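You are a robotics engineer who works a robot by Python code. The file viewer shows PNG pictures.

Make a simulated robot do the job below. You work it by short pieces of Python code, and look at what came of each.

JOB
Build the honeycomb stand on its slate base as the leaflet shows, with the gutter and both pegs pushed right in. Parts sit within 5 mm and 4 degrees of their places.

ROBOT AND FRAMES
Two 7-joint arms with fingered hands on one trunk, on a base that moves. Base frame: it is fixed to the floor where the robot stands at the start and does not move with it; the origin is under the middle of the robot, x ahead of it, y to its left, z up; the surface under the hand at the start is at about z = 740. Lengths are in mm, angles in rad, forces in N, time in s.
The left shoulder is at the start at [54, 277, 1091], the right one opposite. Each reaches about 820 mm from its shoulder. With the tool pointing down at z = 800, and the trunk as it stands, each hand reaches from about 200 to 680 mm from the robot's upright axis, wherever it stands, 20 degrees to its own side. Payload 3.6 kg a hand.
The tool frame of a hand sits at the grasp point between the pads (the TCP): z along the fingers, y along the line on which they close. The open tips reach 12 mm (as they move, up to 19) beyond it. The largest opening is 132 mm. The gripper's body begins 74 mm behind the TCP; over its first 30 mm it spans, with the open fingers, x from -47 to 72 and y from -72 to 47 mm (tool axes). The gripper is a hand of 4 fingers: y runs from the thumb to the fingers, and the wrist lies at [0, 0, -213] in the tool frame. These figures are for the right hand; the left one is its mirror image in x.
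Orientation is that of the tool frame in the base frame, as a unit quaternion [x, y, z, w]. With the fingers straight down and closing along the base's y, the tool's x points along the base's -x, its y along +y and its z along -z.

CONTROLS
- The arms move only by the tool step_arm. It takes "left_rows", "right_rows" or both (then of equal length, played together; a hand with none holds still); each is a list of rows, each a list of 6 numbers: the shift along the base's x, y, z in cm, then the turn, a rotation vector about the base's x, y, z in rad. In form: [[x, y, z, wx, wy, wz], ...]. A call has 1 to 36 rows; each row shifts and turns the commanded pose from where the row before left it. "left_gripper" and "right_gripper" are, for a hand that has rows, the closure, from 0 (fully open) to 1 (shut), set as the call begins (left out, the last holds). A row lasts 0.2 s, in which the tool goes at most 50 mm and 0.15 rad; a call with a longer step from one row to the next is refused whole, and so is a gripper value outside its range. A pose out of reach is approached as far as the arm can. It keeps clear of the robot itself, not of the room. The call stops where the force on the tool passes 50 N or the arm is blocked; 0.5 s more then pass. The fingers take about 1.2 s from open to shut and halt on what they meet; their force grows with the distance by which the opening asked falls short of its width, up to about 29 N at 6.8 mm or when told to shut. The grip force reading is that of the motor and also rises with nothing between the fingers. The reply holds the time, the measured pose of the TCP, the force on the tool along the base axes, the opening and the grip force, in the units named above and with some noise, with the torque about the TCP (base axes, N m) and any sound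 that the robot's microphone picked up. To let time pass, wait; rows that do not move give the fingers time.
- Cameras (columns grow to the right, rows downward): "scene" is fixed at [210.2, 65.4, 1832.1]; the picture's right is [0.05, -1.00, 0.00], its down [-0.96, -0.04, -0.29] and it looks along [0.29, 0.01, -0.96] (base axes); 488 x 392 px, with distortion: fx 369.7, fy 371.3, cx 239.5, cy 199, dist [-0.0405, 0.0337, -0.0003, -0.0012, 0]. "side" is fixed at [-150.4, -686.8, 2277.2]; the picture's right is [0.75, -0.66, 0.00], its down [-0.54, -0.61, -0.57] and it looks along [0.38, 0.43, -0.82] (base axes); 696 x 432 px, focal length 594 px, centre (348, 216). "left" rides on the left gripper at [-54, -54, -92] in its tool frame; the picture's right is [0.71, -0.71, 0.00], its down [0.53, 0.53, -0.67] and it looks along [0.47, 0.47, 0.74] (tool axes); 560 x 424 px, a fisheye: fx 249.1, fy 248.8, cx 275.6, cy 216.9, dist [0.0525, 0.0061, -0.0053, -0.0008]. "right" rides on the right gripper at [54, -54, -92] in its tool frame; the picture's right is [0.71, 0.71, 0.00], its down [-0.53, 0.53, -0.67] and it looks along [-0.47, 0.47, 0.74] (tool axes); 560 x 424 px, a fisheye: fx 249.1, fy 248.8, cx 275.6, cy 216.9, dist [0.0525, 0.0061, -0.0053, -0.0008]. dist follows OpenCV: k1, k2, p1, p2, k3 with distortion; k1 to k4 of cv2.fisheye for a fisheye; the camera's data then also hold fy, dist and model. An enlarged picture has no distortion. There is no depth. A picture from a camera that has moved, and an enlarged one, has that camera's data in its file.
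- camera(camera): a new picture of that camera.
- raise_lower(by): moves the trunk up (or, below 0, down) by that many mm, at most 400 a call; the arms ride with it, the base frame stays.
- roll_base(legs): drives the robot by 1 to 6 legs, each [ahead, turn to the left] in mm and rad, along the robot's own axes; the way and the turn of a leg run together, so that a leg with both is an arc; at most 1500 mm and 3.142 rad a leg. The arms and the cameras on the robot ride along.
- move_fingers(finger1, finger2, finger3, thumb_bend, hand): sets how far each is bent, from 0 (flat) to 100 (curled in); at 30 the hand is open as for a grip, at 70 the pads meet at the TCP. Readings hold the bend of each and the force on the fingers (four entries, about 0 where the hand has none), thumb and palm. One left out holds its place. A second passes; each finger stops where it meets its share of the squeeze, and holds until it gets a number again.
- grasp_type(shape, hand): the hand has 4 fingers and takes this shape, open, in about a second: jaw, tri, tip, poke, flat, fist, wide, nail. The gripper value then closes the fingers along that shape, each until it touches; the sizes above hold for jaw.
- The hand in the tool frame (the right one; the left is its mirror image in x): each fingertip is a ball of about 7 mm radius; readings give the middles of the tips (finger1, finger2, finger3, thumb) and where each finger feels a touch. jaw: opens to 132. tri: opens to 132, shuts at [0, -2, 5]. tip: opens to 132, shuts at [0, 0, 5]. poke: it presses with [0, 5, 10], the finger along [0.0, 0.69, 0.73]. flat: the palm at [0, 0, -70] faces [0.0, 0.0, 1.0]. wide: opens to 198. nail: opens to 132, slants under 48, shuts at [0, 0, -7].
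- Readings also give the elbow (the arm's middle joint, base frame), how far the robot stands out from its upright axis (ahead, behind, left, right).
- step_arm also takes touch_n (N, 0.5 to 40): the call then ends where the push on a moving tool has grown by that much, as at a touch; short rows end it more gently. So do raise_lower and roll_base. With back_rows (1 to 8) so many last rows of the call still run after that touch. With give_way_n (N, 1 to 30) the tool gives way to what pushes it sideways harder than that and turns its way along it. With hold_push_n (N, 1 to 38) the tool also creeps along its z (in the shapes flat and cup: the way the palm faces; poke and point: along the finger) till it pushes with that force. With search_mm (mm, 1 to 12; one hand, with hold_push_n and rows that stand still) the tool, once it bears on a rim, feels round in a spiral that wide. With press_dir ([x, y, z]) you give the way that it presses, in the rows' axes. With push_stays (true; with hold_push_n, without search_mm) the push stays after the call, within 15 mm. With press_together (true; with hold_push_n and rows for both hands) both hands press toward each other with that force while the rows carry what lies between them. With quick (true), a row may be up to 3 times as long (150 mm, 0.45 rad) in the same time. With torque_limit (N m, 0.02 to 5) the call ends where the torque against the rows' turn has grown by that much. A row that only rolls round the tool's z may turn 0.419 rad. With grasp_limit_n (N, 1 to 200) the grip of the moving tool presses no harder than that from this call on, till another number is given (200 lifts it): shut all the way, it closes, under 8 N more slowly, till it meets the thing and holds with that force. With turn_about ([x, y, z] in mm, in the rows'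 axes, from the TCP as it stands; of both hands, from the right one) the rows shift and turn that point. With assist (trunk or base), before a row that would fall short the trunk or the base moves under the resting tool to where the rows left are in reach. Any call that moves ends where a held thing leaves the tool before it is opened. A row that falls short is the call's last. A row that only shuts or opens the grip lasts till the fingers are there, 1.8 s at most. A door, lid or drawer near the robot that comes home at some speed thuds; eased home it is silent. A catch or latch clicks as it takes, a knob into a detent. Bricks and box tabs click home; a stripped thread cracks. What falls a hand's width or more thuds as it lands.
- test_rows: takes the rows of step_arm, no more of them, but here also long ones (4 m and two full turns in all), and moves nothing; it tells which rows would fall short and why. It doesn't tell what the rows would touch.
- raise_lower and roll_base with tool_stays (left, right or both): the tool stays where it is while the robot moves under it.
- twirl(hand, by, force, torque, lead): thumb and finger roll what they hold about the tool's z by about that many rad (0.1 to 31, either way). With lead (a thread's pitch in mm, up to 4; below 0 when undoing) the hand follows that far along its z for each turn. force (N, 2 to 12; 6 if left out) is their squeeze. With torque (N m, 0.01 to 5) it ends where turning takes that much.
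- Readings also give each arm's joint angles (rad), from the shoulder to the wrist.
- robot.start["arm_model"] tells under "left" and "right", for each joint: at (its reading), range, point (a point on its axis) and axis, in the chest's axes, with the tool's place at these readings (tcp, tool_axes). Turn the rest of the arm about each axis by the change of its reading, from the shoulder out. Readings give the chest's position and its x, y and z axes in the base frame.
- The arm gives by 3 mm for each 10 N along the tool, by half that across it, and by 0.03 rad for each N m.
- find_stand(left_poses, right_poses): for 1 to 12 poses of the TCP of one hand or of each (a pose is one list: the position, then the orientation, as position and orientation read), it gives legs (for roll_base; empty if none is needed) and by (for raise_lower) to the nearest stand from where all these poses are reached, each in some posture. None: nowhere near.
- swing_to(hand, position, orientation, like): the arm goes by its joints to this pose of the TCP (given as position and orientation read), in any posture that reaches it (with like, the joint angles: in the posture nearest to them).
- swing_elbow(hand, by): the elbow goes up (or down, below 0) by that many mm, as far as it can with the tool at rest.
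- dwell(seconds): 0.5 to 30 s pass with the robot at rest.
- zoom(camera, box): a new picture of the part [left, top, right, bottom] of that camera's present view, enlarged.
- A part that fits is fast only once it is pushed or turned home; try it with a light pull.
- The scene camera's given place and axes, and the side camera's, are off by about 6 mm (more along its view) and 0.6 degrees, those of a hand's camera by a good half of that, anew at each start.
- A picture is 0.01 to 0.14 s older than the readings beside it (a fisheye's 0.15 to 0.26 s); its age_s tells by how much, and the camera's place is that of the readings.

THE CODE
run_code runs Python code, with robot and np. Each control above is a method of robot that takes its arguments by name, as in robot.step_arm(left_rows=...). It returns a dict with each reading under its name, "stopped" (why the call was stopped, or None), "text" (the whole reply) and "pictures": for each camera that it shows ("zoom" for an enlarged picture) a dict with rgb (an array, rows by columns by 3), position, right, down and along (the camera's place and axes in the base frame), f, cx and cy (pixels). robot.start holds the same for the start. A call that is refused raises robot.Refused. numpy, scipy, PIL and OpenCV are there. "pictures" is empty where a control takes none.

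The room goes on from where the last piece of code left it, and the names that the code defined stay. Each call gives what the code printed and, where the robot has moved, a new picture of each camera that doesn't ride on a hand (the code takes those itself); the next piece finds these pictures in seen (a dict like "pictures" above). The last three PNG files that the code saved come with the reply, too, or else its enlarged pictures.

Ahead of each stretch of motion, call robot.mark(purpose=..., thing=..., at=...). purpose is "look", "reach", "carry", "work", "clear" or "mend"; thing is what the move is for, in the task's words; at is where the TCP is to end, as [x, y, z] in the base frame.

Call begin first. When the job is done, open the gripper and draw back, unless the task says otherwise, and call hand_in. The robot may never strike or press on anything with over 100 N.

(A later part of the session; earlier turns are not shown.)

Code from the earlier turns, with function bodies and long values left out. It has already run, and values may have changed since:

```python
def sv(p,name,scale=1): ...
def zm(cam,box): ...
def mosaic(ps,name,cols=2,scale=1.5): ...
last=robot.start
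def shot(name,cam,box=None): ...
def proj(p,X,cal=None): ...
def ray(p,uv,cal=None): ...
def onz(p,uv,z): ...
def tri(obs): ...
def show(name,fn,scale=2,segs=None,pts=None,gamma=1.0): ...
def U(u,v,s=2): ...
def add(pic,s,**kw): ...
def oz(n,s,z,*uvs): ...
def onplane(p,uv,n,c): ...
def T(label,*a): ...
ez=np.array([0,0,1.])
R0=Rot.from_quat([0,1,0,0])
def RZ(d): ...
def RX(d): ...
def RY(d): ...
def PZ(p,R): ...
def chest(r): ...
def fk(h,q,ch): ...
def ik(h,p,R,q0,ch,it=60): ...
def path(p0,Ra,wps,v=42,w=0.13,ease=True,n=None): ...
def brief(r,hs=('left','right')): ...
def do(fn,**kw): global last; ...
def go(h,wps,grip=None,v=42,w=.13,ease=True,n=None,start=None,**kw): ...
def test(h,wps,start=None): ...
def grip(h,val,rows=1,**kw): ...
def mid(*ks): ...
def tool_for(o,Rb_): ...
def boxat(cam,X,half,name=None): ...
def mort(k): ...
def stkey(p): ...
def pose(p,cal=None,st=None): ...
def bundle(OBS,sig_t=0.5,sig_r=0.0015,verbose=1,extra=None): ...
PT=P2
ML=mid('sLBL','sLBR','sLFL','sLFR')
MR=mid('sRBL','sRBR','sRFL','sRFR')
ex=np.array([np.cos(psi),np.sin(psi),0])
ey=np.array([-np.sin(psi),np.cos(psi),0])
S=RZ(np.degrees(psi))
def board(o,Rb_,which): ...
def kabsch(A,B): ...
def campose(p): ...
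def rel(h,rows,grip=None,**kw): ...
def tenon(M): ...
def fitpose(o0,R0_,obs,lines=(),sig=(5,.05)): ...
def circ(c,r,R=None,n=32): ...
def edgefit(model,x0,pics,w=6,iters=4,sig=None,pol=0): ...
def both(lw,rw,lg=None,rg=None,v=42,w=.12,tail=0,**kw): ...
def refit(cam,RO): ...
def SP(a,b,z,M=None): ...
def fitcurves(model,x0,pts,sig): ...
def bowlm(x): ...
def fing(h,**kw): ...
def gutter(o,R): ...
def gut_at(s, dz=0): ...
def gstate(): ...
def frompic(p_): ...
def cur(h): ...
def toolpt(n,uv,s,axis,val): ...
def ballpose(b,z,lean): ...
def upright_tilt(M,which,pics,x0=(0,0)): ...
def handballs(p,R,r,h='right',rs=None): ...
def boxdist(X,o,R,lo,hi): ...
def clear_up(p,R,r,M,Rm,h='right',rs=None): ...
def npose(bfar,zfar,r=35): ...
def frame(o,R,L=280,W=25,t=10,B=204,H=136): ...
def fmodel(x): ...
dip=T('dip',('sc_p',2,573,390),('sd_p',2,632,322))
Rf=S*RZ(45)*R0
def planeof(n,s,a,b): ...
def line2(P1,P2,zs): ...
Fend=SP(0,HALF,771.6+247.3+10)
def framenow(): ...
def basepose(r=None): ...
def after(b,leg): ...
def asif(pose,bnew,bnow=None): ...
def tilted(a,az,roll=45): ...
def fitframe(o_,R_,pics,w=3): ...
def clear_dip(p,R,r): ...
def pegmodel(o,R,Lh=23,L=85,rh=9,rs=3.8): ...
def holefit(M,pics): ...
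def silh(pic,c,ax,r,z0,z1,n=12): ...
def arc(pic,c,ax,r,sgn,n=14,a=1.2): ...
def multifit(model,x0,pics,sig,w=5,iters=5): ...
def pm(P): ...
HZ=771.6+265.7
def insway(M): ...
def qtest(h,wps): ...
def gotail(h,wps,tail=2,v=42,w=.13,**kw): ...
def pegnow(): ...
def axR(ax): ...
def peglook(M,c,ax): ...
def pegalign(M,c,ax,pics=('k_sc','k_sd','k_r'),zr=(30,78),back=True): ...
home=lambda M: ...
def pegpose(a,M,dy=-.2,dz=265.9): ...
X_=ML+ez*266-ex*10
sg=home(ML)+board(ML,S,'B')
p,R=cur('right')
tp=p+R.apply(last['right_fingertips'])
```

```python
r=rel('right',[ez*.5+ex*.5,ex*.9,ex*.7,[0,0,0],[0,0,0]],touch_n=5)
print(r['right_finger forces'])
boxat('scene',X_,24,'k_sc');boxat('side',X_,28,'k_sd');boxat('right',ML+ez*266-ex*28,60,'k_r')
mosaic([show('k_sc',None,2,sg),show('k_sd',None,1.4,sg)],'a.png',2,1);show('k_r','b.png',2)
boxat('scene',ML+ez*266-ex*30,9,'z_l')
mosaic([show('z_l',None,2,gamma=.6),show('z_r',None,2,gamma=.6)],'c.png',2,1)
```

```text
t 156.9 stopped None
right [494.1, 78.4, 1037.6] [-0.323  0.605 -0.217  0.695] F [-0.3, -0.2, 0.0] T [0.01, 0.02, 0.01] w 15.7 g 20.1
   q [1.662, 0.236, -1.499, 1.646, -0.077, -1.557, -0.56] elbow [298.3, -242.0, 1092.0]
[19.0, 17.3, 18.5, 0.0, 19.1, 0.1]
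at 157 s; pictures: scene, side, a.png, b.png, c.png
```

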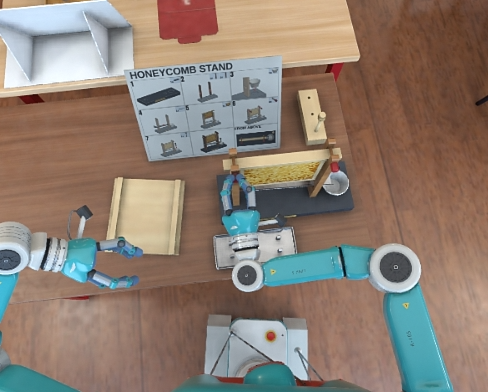

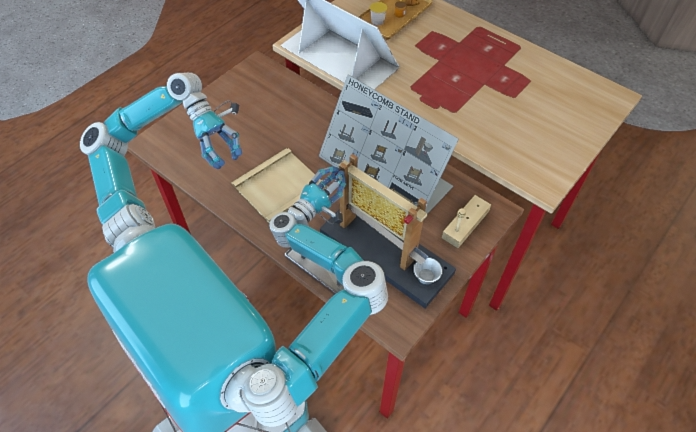

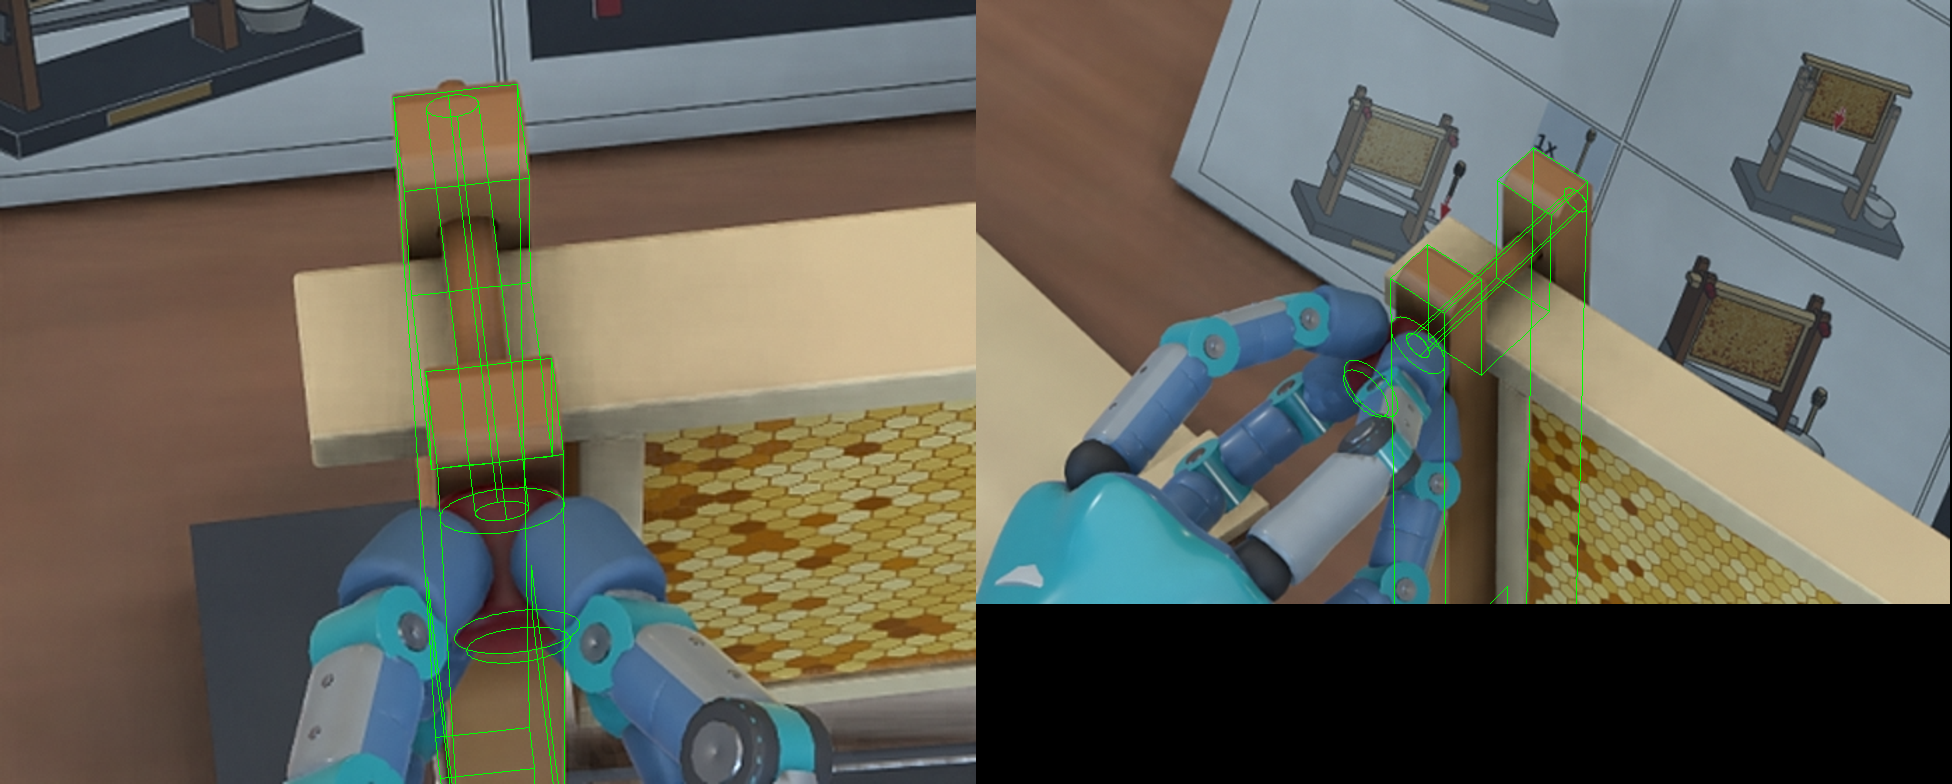

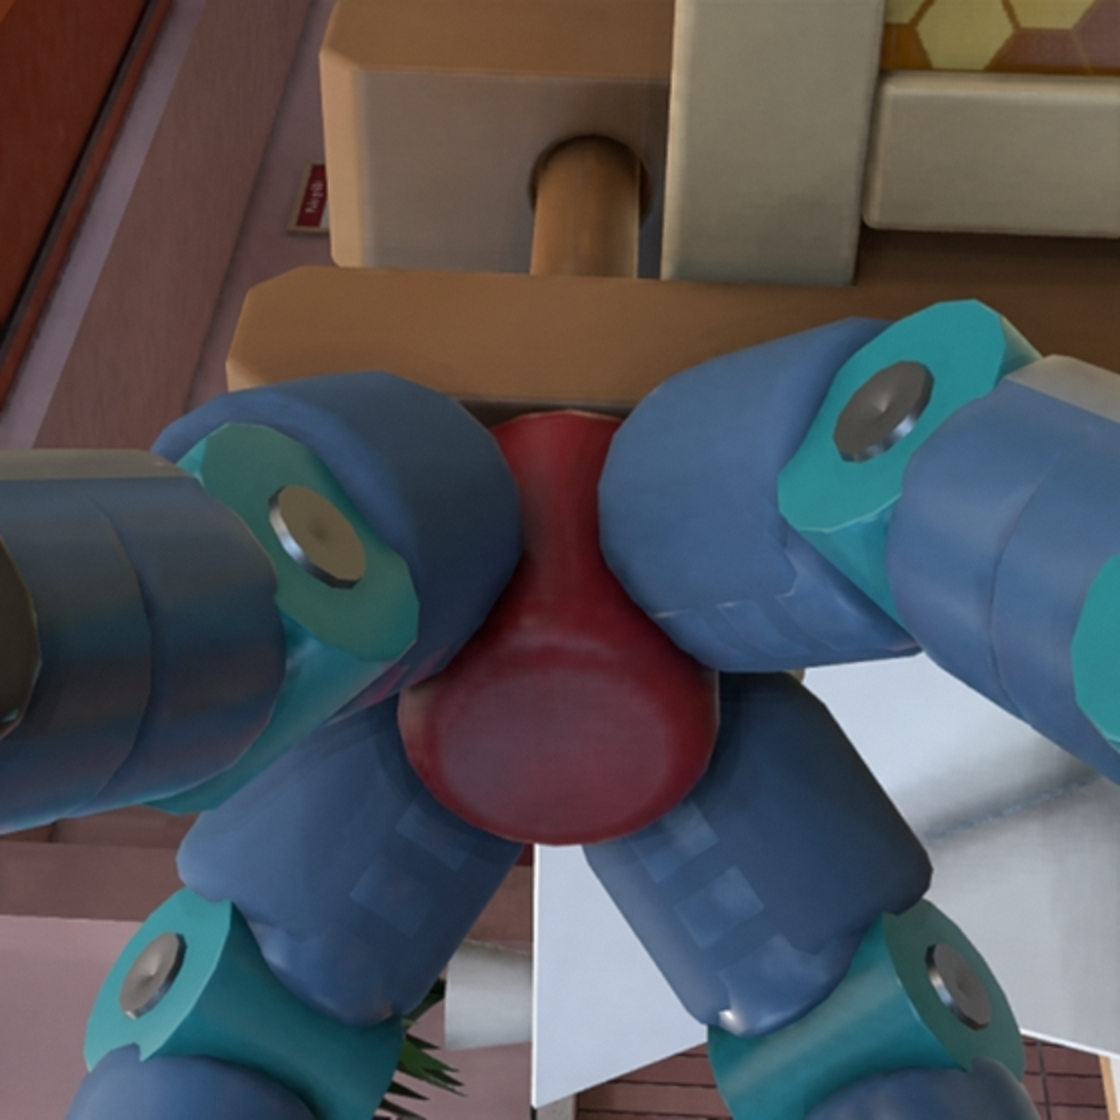

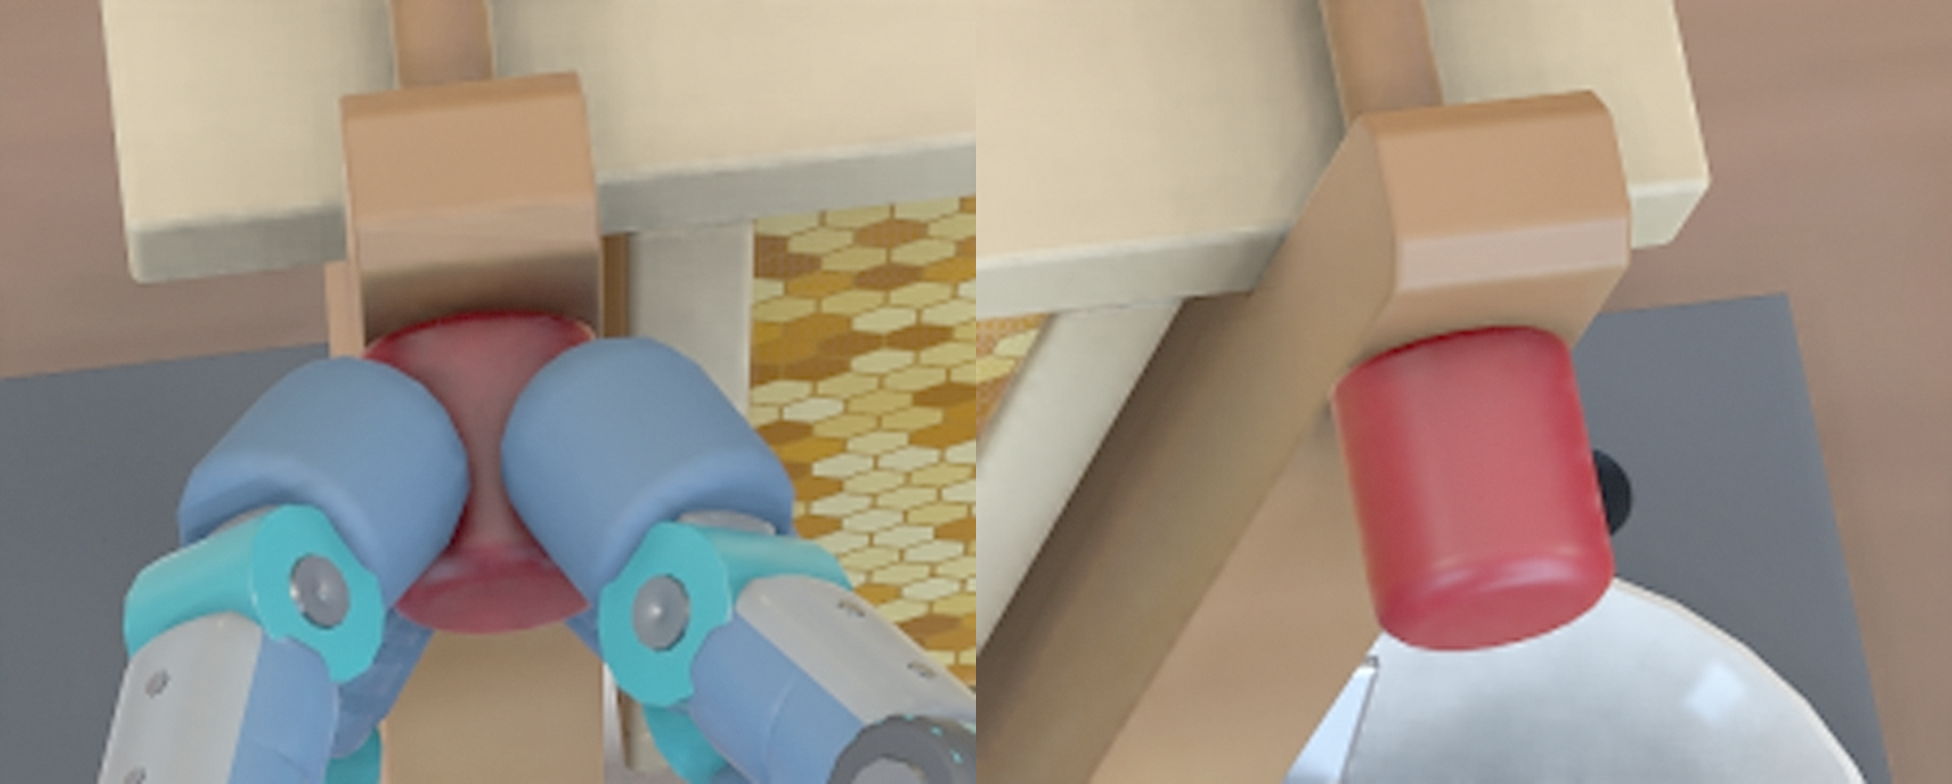

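```python
robot.mark(purpose='clear',thing='second red peg',at=[float(v) for v in SP(-80,0,HZ,ML)])
r=rel('right',[[0,0,0]]*3,grip=.64);print(r['right_finger forces'])
bB=basepose();leg3=[185,.24];bF3=after(bB,leg3)+[2,-8,0]
p,R=cur('right')
ridep=asif((dip+ez*50,Rf),bF3,bB)
wp=[(p-ex*28,R),(SP(-108,190,1035),S*RY(-82)*RZ(45)*R0),(SP(-120,40,1008),RZ(-4)*S*RY(-50)*RZ(45)*R0),(SP(-110,-90,962),RZ(-10)*S*RY(-20)*RZ(45)*R0),ridep]
rows,X,Q=path(p,R,wp)
def clear_all(p,R,r):
    C,Rr=handballs(p,R,r);d=[boxdist(C,M,S,(-27.8,-8.7,0),(27.8,8.7,285)) for M in(ML,MR)]+[boxdist(C,M,S,(-48,-9,257),(37,9,275)) for M in(ML,MR)]+[boxdist(C,Fend,S,(-13,-140,-140),(13,140,0))]
    return round(float((np.min(d,axis=0)-Rr).min()))
print([clear_all(X[i],Q[i],30) for i in range(len(X))],ridep[0])
print([clear_all(*asif(ridep,bB,after(bB,[185*t,.24*t])),30) for t in np.linspace(0,1,9)])
sD=np.array(PT['sD'],float);print(sD,clear_all(np.r_[sD[:2],865],Rf,30))
print(qtest('right',wp+[asif(w,bF3,bB) for w in[(dip-ez*10,Rf),(dip+ez*40,Rf),(np.r_[sD[:2],915],Rf),(np.r_[sD[:2],865],Rf)]]))
boxat('scene',X_,24,'k_sc');boxat('side',X_,28,'k_sd');boxat('right',ML+ez*266-ex*28,60,'k_r')
mosaic([show('k_sc',None,2,sg),show('k_sd',None,1.4,sg)],'a.png',2,1);show('k_r','b.png',2)
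boxat('scene',dip-ez*45,20,'d_sc');boxat('side',dip-ez*45,26,'d_sd')
mosaic([show('d_sc',None,2),show('d_sd',None,1.4)],'c.png',2,1)
```

```text
t 158.6 stopped None
right [494.5, 78.4, 1037.5] [-0.323  0.605 -0.216  0.695] F [0.6, 0.2, -0.1] T [-0.02, 0.02, 0.02] w 47.0 g 0.0
   q [1.662, 0.236, -1.499, 1.646, -0.077, -1.555, -0.56] elbow [298.3, -242.0, 1092.0]
[0.0, 0.1, 0.0, 0.0, 0.1, 0.0]
[7, 9, 29, 46, 61, 83, 72, 53, 51, 47, 40, 44, 66, 83, 103, 110] [ 521.28  -323.34   927.637]
[110, 91, 71, 52, 38, 43, 56, 80, 105]
[ 642.545 -228.06   771.622] 24
every row is in reach
at 159 s; pictures: scene, side, a.png, b.png, c.png
```

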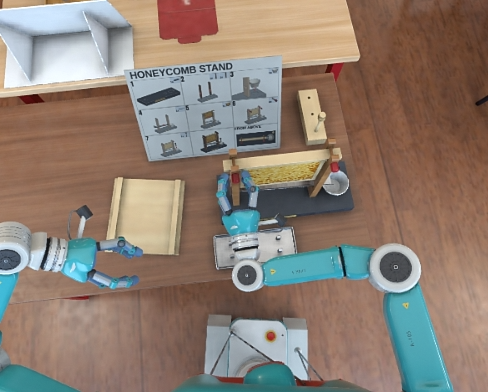

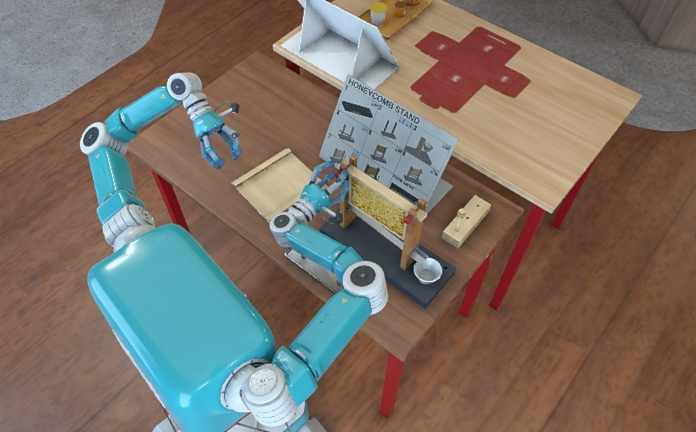

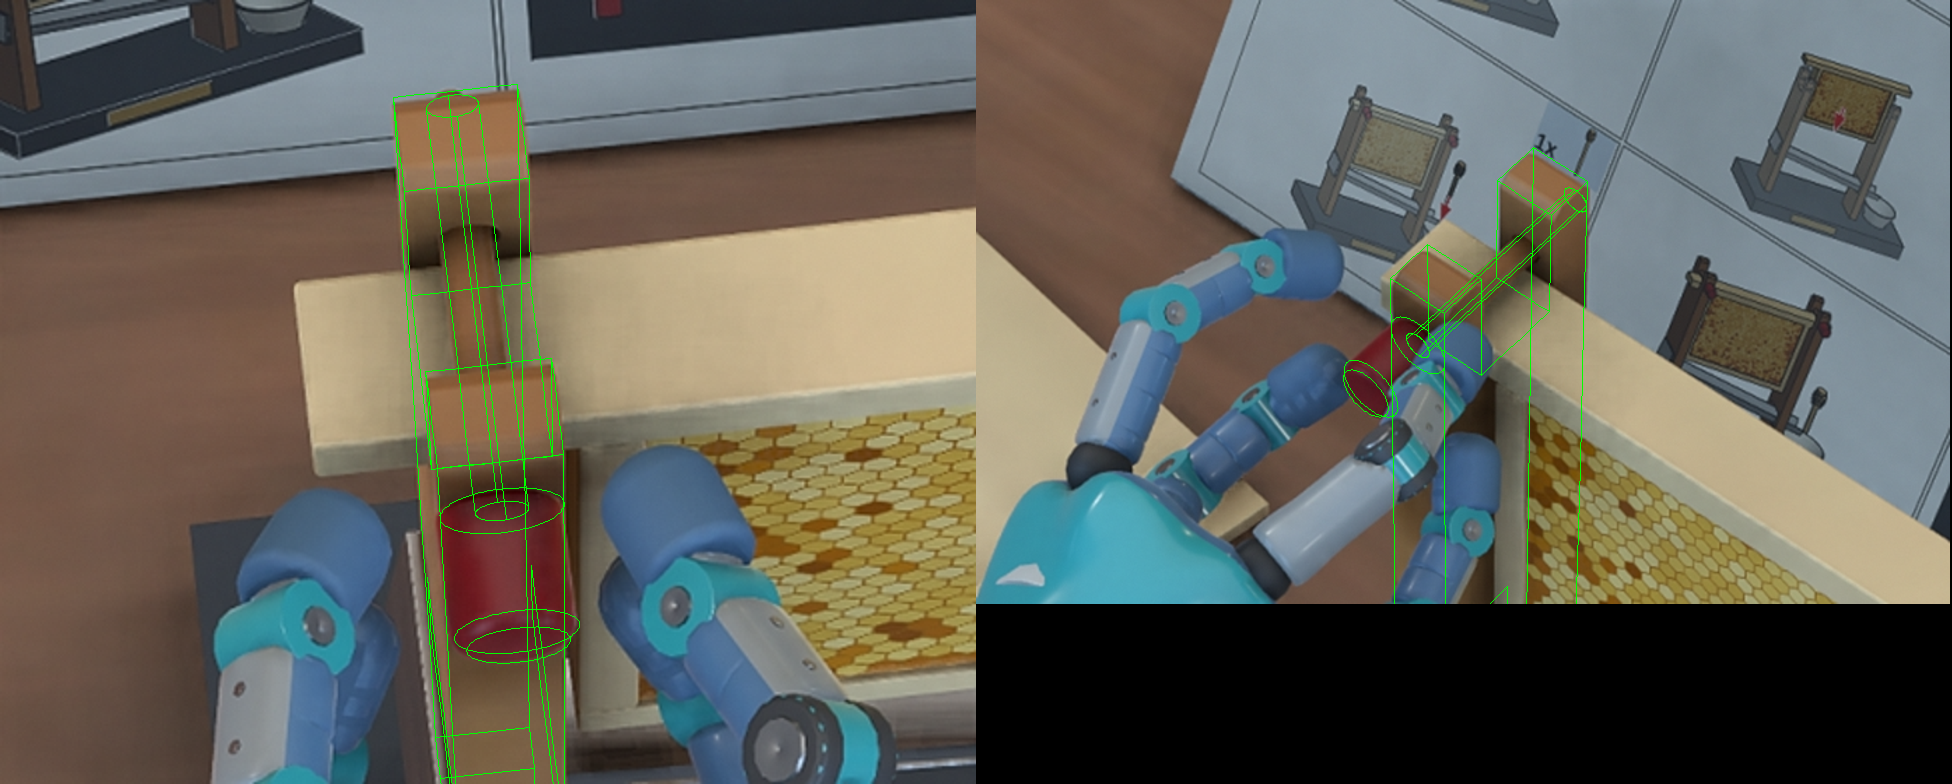

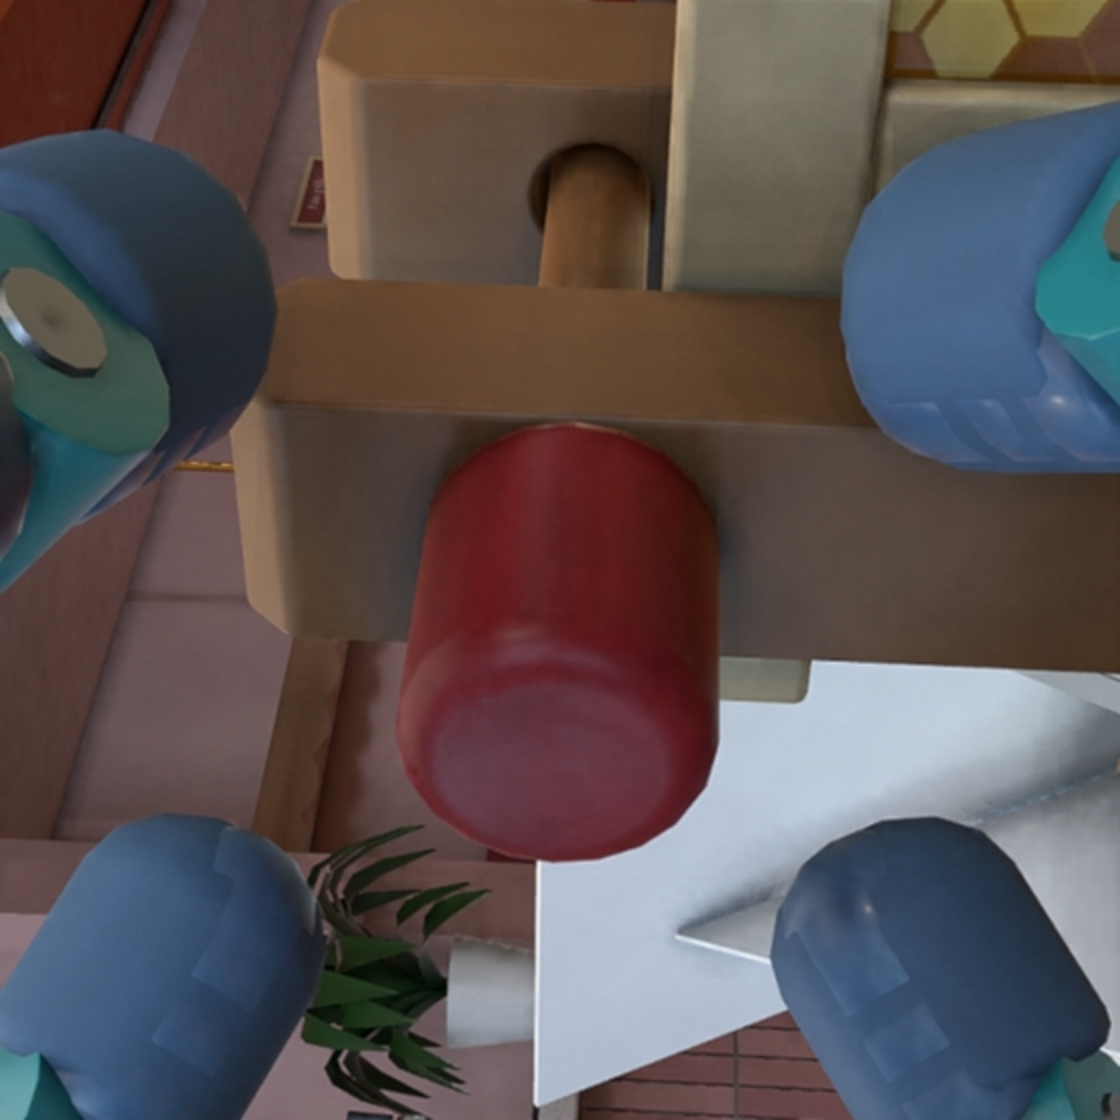

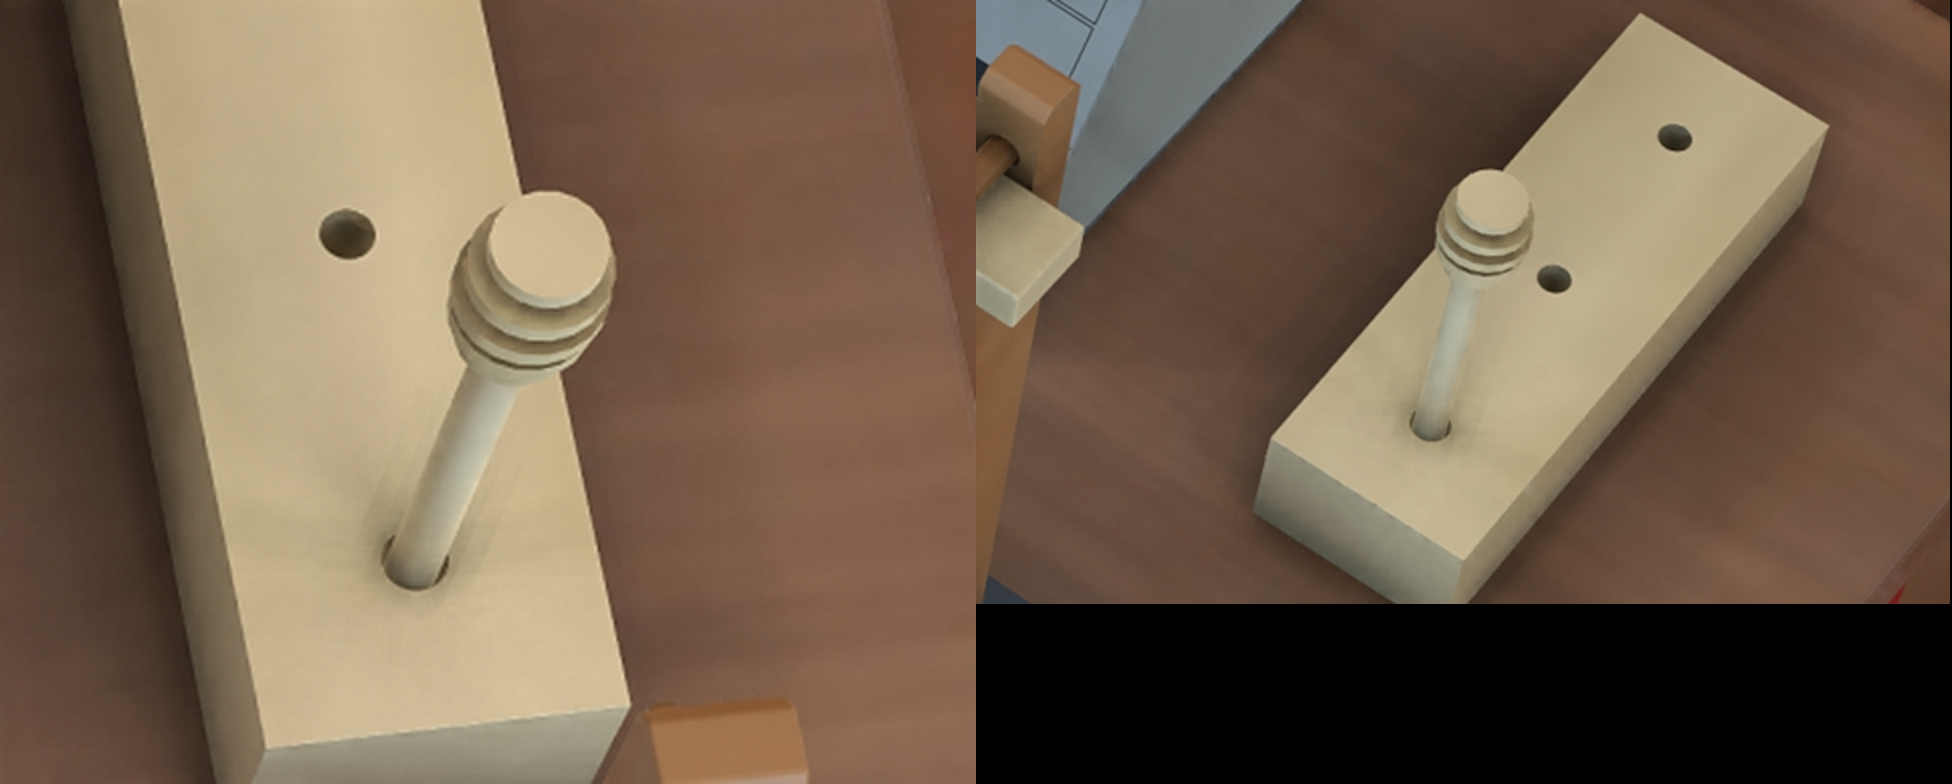

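```python
r=go('right',wp,v=38)
robot.mark(purpose='reach',thing='honey dipper',at=[float(v) for v in dip-ez*10])
p,R=cur('right');print([clear_all(*asif((p,R),bB,after(bB,[185*t,.24*t])),30) for t in np.linspace(0,1,9)])
r=do('roll_base',legs=[leg3]);brief(r);print(r['robot x, y, heading'],r['chest position'])
dip=T('dip',('d_sc',2,549,245),('d_sd',1.4,1493-976,199))
def dipmodel(o,ax,L=134):
    R=axR(ax);s=[circ(o+ax*z,r_,R,24) for z,r_ in((0,9.3),(3.5,9.3),(7,11.8),(14,12.6),(17.5,12.6),(21,11.8),(28,9.3),(31.5,9.3),(L,4.2))]
    for k in range(4):
        c,s_=np.cos(k*np.pi/2+.8),np.sin(k*np.pi/2+.8);s.append(o+R.apply([(4.2*c,4.2*s_,32),(4.2*c,4.2*s_,L)]))
    return s
boxat('right',dip-ez*25,55,'r1');show('r1','b.png',2,dipmodel(dip,-ez))
mosaic([show('d_sc',None,2,dipmodel(dip,-ez)),show('d_sd',None,1.4,dipmodel(dip,-ez))],'c.png',2,1)
```

```text
t 162.1 stopped None
right [517.8, -322.0, 926.6] [-0.344  0.939  0.002  0.001] F [-0.7, 0.0, 0.7] T [0.01, 0.02, 0.05] w 47.0 g 0.1
   q [1.429, 0.89, -1.023, 1.183, 1.504, -1.74, -1.702] elbow [262.3, -453.4, 1094.2]
[109, 91, 70, 51, 37, 40, 53, 77, 102]
t 164.2 stopped None
left [392.4, 369.1, 1087.4] [-0.409  0.789 -0.436 -0.14 ] F [0.3, -0.4, 0.2] T [0.04, 0.01, 0.02] w 55.9 g 0.1
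   q [0.532, 1.45, 0.087, 1.909, -0.663, 1.531, -0.08] elbow [117.2, 590.9, 1063.0]
right [755.7, -166.4, 926.3] [-0.449  0.894  0.002  0.001] F [-0.2, 0.4, -0.9] T [-0.01, 0.01, -0.03] w 47.0 g 0.2
   q [1.429, 0.888, -1.023, 1.182, 1.503, -1.74, -1.698] elbow [538.8, -354.4, 1092.7]
[119.7, -10.8, 0.229] [134.6, -3.9, 1073.7]
dip [ 762.1 -162.3  877.4] [0.1, 0.1]
at 164 s; pictures: scene, side, b.png, c.png
```

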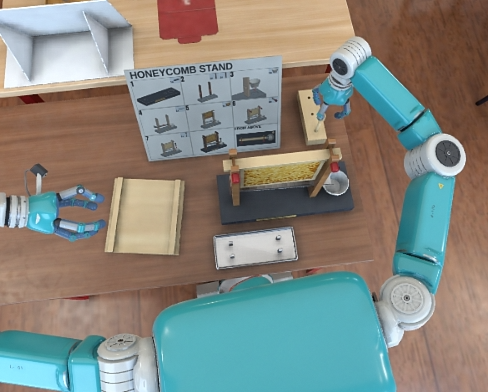

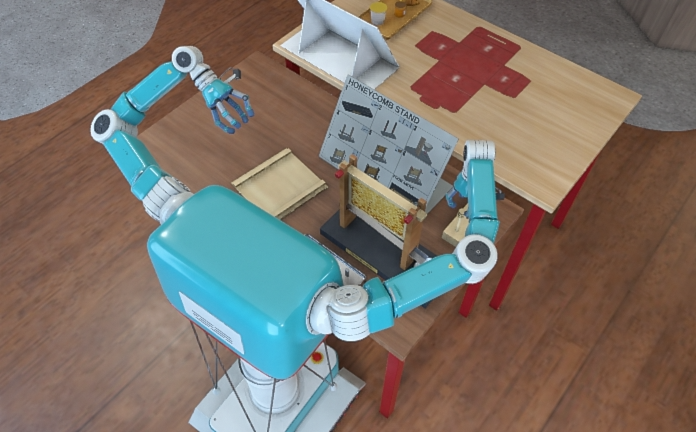

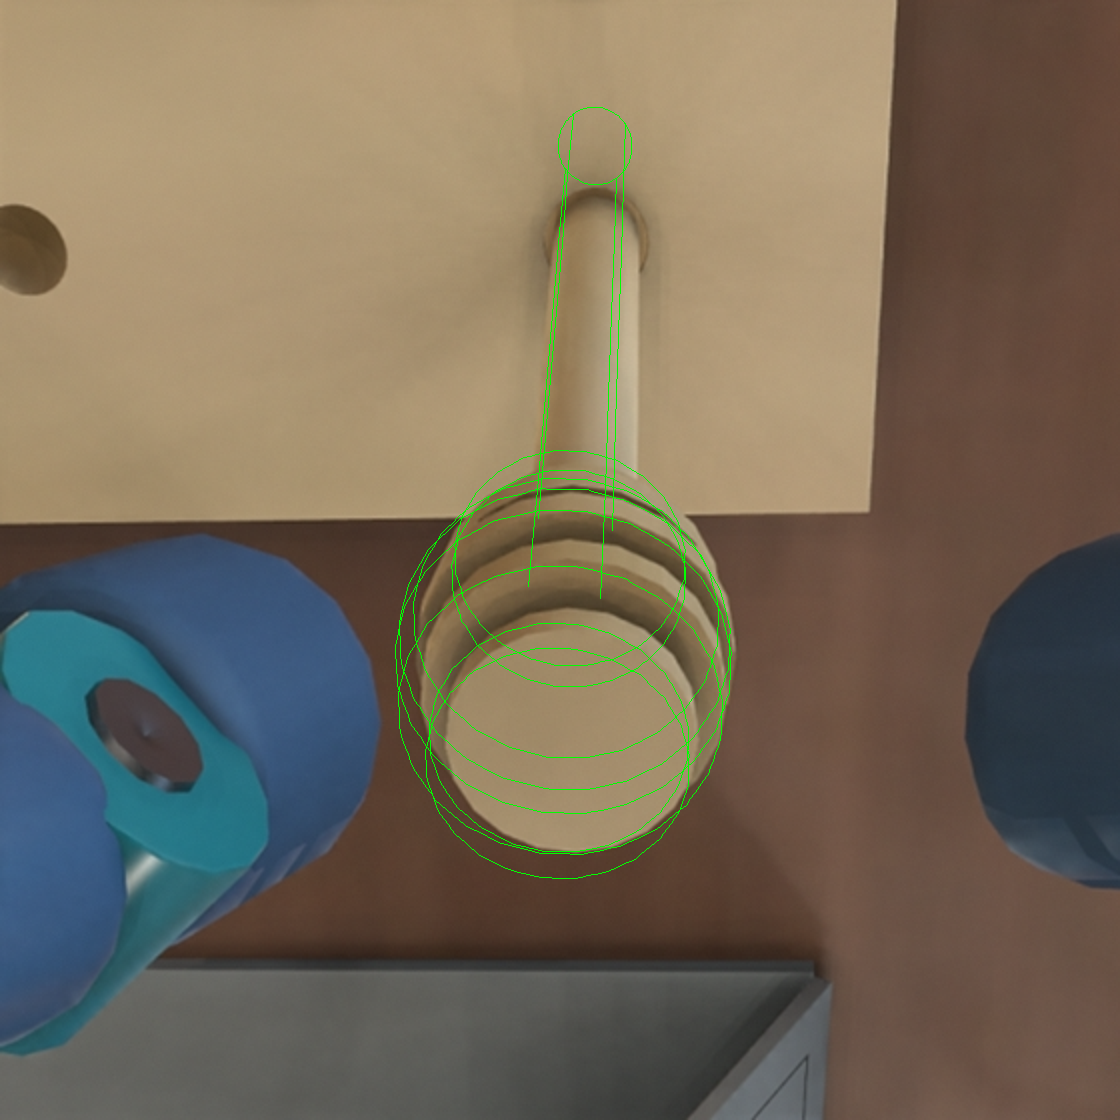

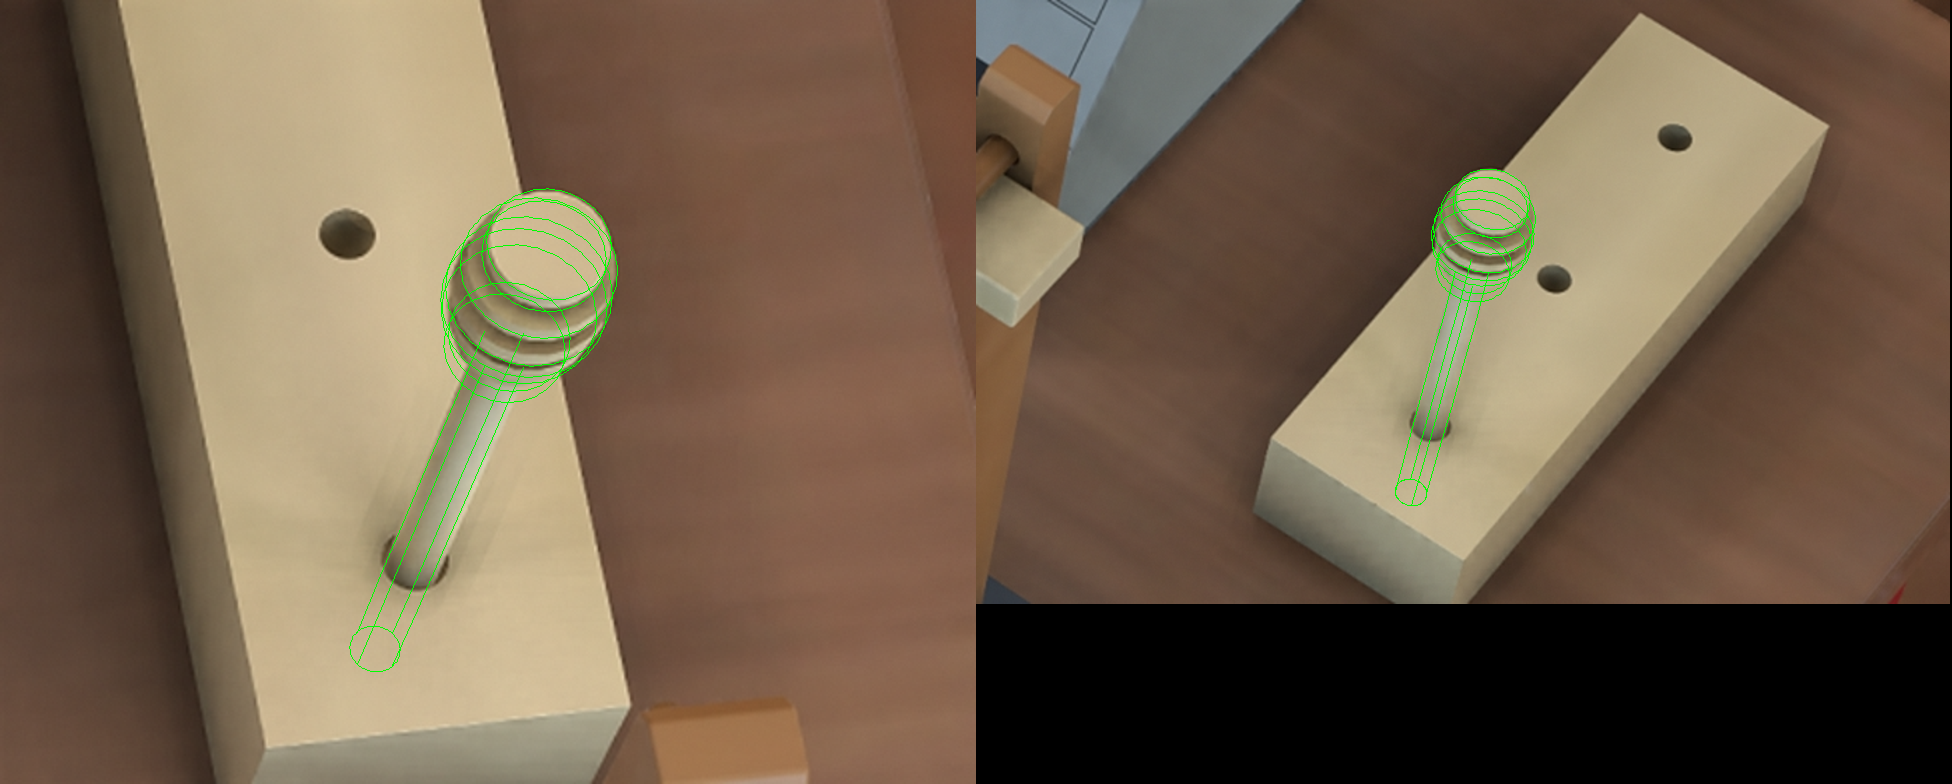

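```python
gD=dip-ez*15.5+ez*5
r=gotail('right',[(gD+ez*28,Rf),(gD,Rf)],1,v=20)
p,R=cur('right');tp=p+R.apply(r['right_fingertips']);print(S.inv().apply(tp-dip).round(1),S.inv().apply(tp.mean(0)-dip))
boxat('scene',dip-ez*15,18,'p_sc1');show('p_sc1','b.png',2,None,tp)
boxat('right',dip-ez*25,55,'r1');show('r1','c.png',2,[circ(dip,9.2,R0,24)],tp)
```

```text
t 165.7 stopped None
right [762.2, -161.4, 865.0] [-0.452  0.892  0.003  0.   ] F [-0.3, 0.8, -0.7] T [0.01, 0.0, -0.01] w 47.0 g 0.1
   q [1.344, 0.836, -1.044, 1.145, 1.447, -1.641, -1.726] elbow [535.9, -345.8, 1064.6]
[[-20.8 -21.2 -16.4]
 [-20.8  21.1 -15.6]
 [ 22.2  20.9 -15.7]
 [ 22.  -22.4 -15.2]] [  0.646  -0.392 -15.74 ]
at 166 s; pictures: scene, side, b.png, c.png
```

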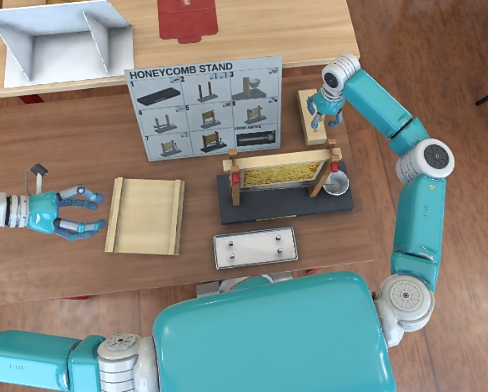

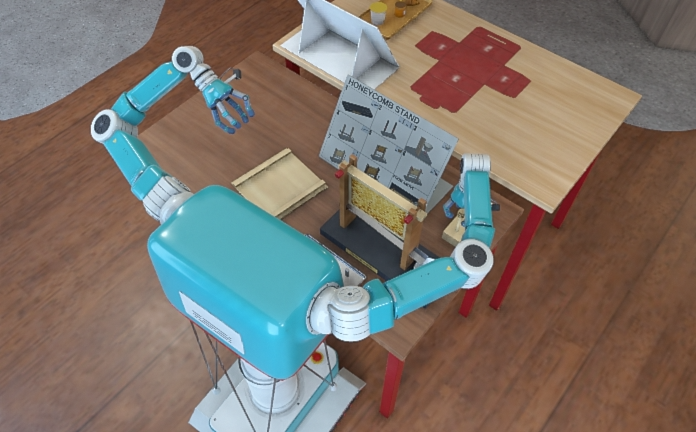

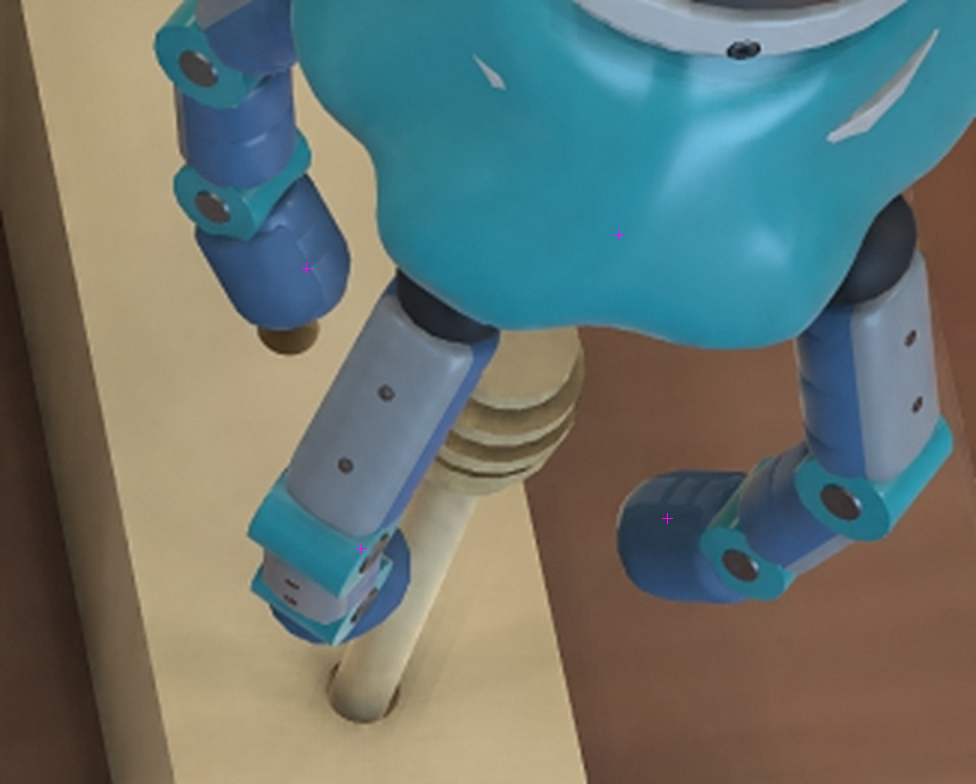

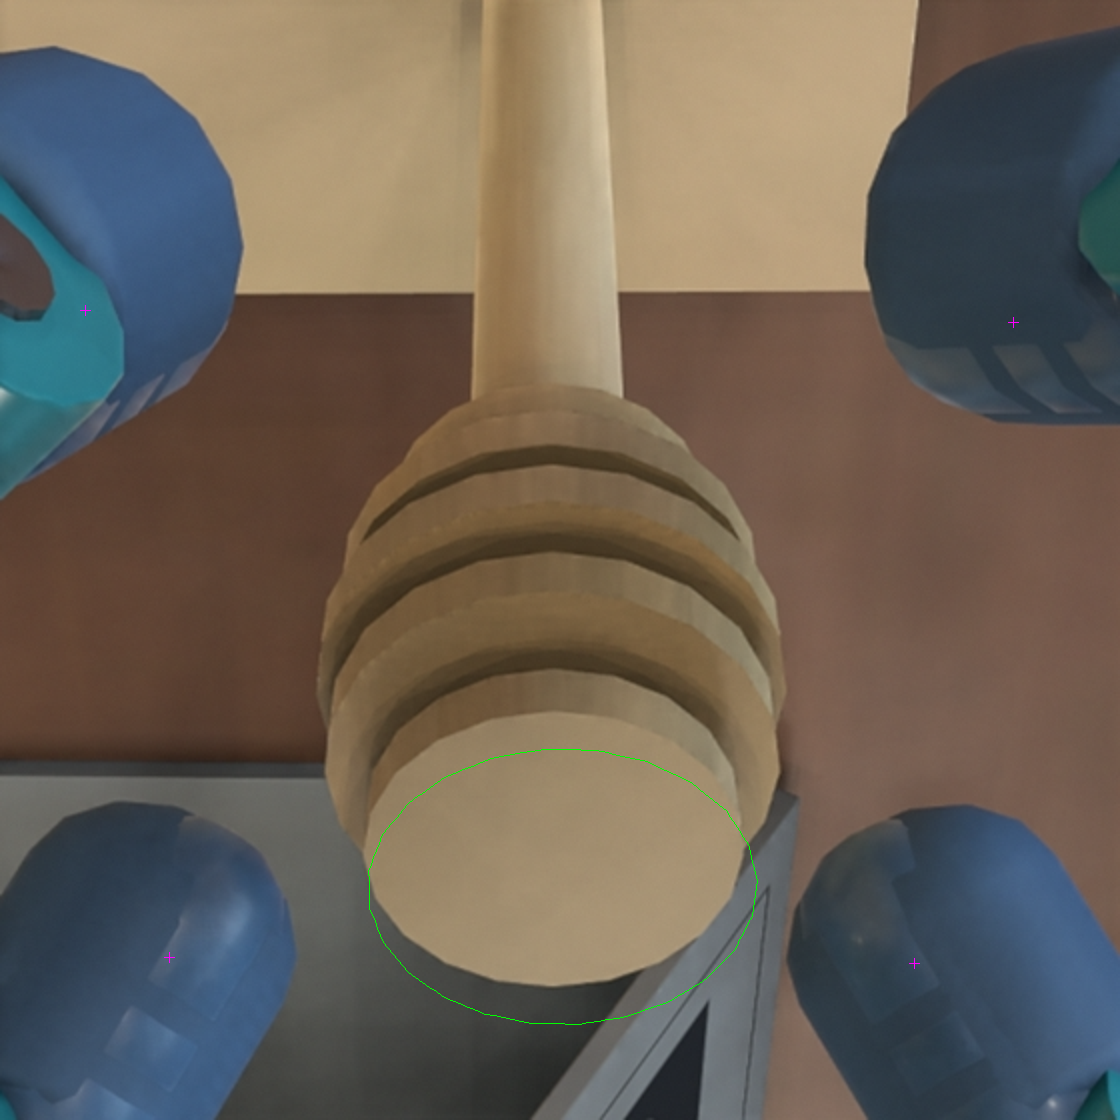

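```python
r=rel('right',[[0,0,0]]*4,grip=1.0,grasp_limit_n=16)
p,R=cur('right');tp=p+R.apply(r['right_fingertips']);print(S.inv().apply(tp-dip).round(1),r['right_finger forces'],r.get('right_touch'))
boxat('right',dip-ez*25,55,'r1');show('r1','c.png',2)
ff=np.array(r['right_finger forces'])[[0,1,2,4]]
if ff.min()>8 and 15<r['right_gripper_width']<26 and np.linalg.norm(r['right_wrist_force'])<4:
    robot.mark(purpose='carry',thing='honey dipper',at=[float(sD[0]),float(sD[1]),872.])
    din=R.inv().apply(dip-p);p0=p.copy()
    rows=[ez*4,ez*8,ez*10,ez*12,ez*11]
    top=p+ez*45;tgt=np.r_[sD[:2],p[2]+50]
    rr=path(top,R,[(top+ez*7+(tgt-top)*[.08,.08,0],R),(tgt,Rf)],v=26)[0]
    r=do('step_arm',right_rows=[list(np.r_[a/10,0,0,0]) for a in rows]+rr+[[0]*6]);brief(r,('right',))
    print(r['right_finger forces'],r.get('right_touch'))
    p,R=cur('right');c=p+R.apply(din);ax=R.apply([0,0,1])
    boxat('scene',sD+ez*50,32,'k_sc');boxat('side',sD+ez*50,36,'k_sd');boxat('right',sD+ez*25,45,'k_r')
    sg=dipmodel(c,ax)+[circ(sD,5,R0,24)]
    mosaic([show('k_sc',None,2,sg),show('k_sd',None,1.4,sg)],'a.png',2,1);show('k_r','b.png',2,sg)
```

```text
t 167.7 stopped None
right [762.3, -161.5, 865.1] [-0.452  0.892  0.003  0.   ] F [0.2, -0.2, -0.9] T [0.01, -0.04, 0.0] w 16.9 g 16.1
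   q [1.344, 0.836, -1.045, 1.145, 1.447, -1.641, -1.726] elbow [535.9, -345.8, 1064.6]
[[ -8.7 -10.1 -15.8]
 [-10.9  10.5 -14.2]
 [ 11.5  10.3 -15.5]
 [ 10.   -9.6 -15.5]] [14.8, 13.4, 14.3, 0.0, 14.4, 0.1] [[9.0, -0.8, 4.6], [-0.3, 13.2, 2.4], [-12.2, -0.3, 4.0], [0.4, -9.7, 4.2]]
t 170.6 stopped None
right [643.2, -228.3, 915.6] [-0.452  0.892 -0.003  0.   ] F [0.8, -0.6, -0.2] T [0.02, 0.04, 0.04] w 16.9 g 16.5
   q [1.215, 1.255, -0.918, 1.834, 1.616, -1.703, -1.44] elbow [481.2, -462.4, 1091.2]
[14.9, 13.3, 14.5, 0.0, 14.1, 0.1] [[9.2, 0.2, 4.5], [1.1, 13.4, 2.9], [-12.2, -0.4, 3.5], [-0.1, -8.9, 3.8]]
at 171 s; pictures: scene, side, c.png, a.png, b.png
```

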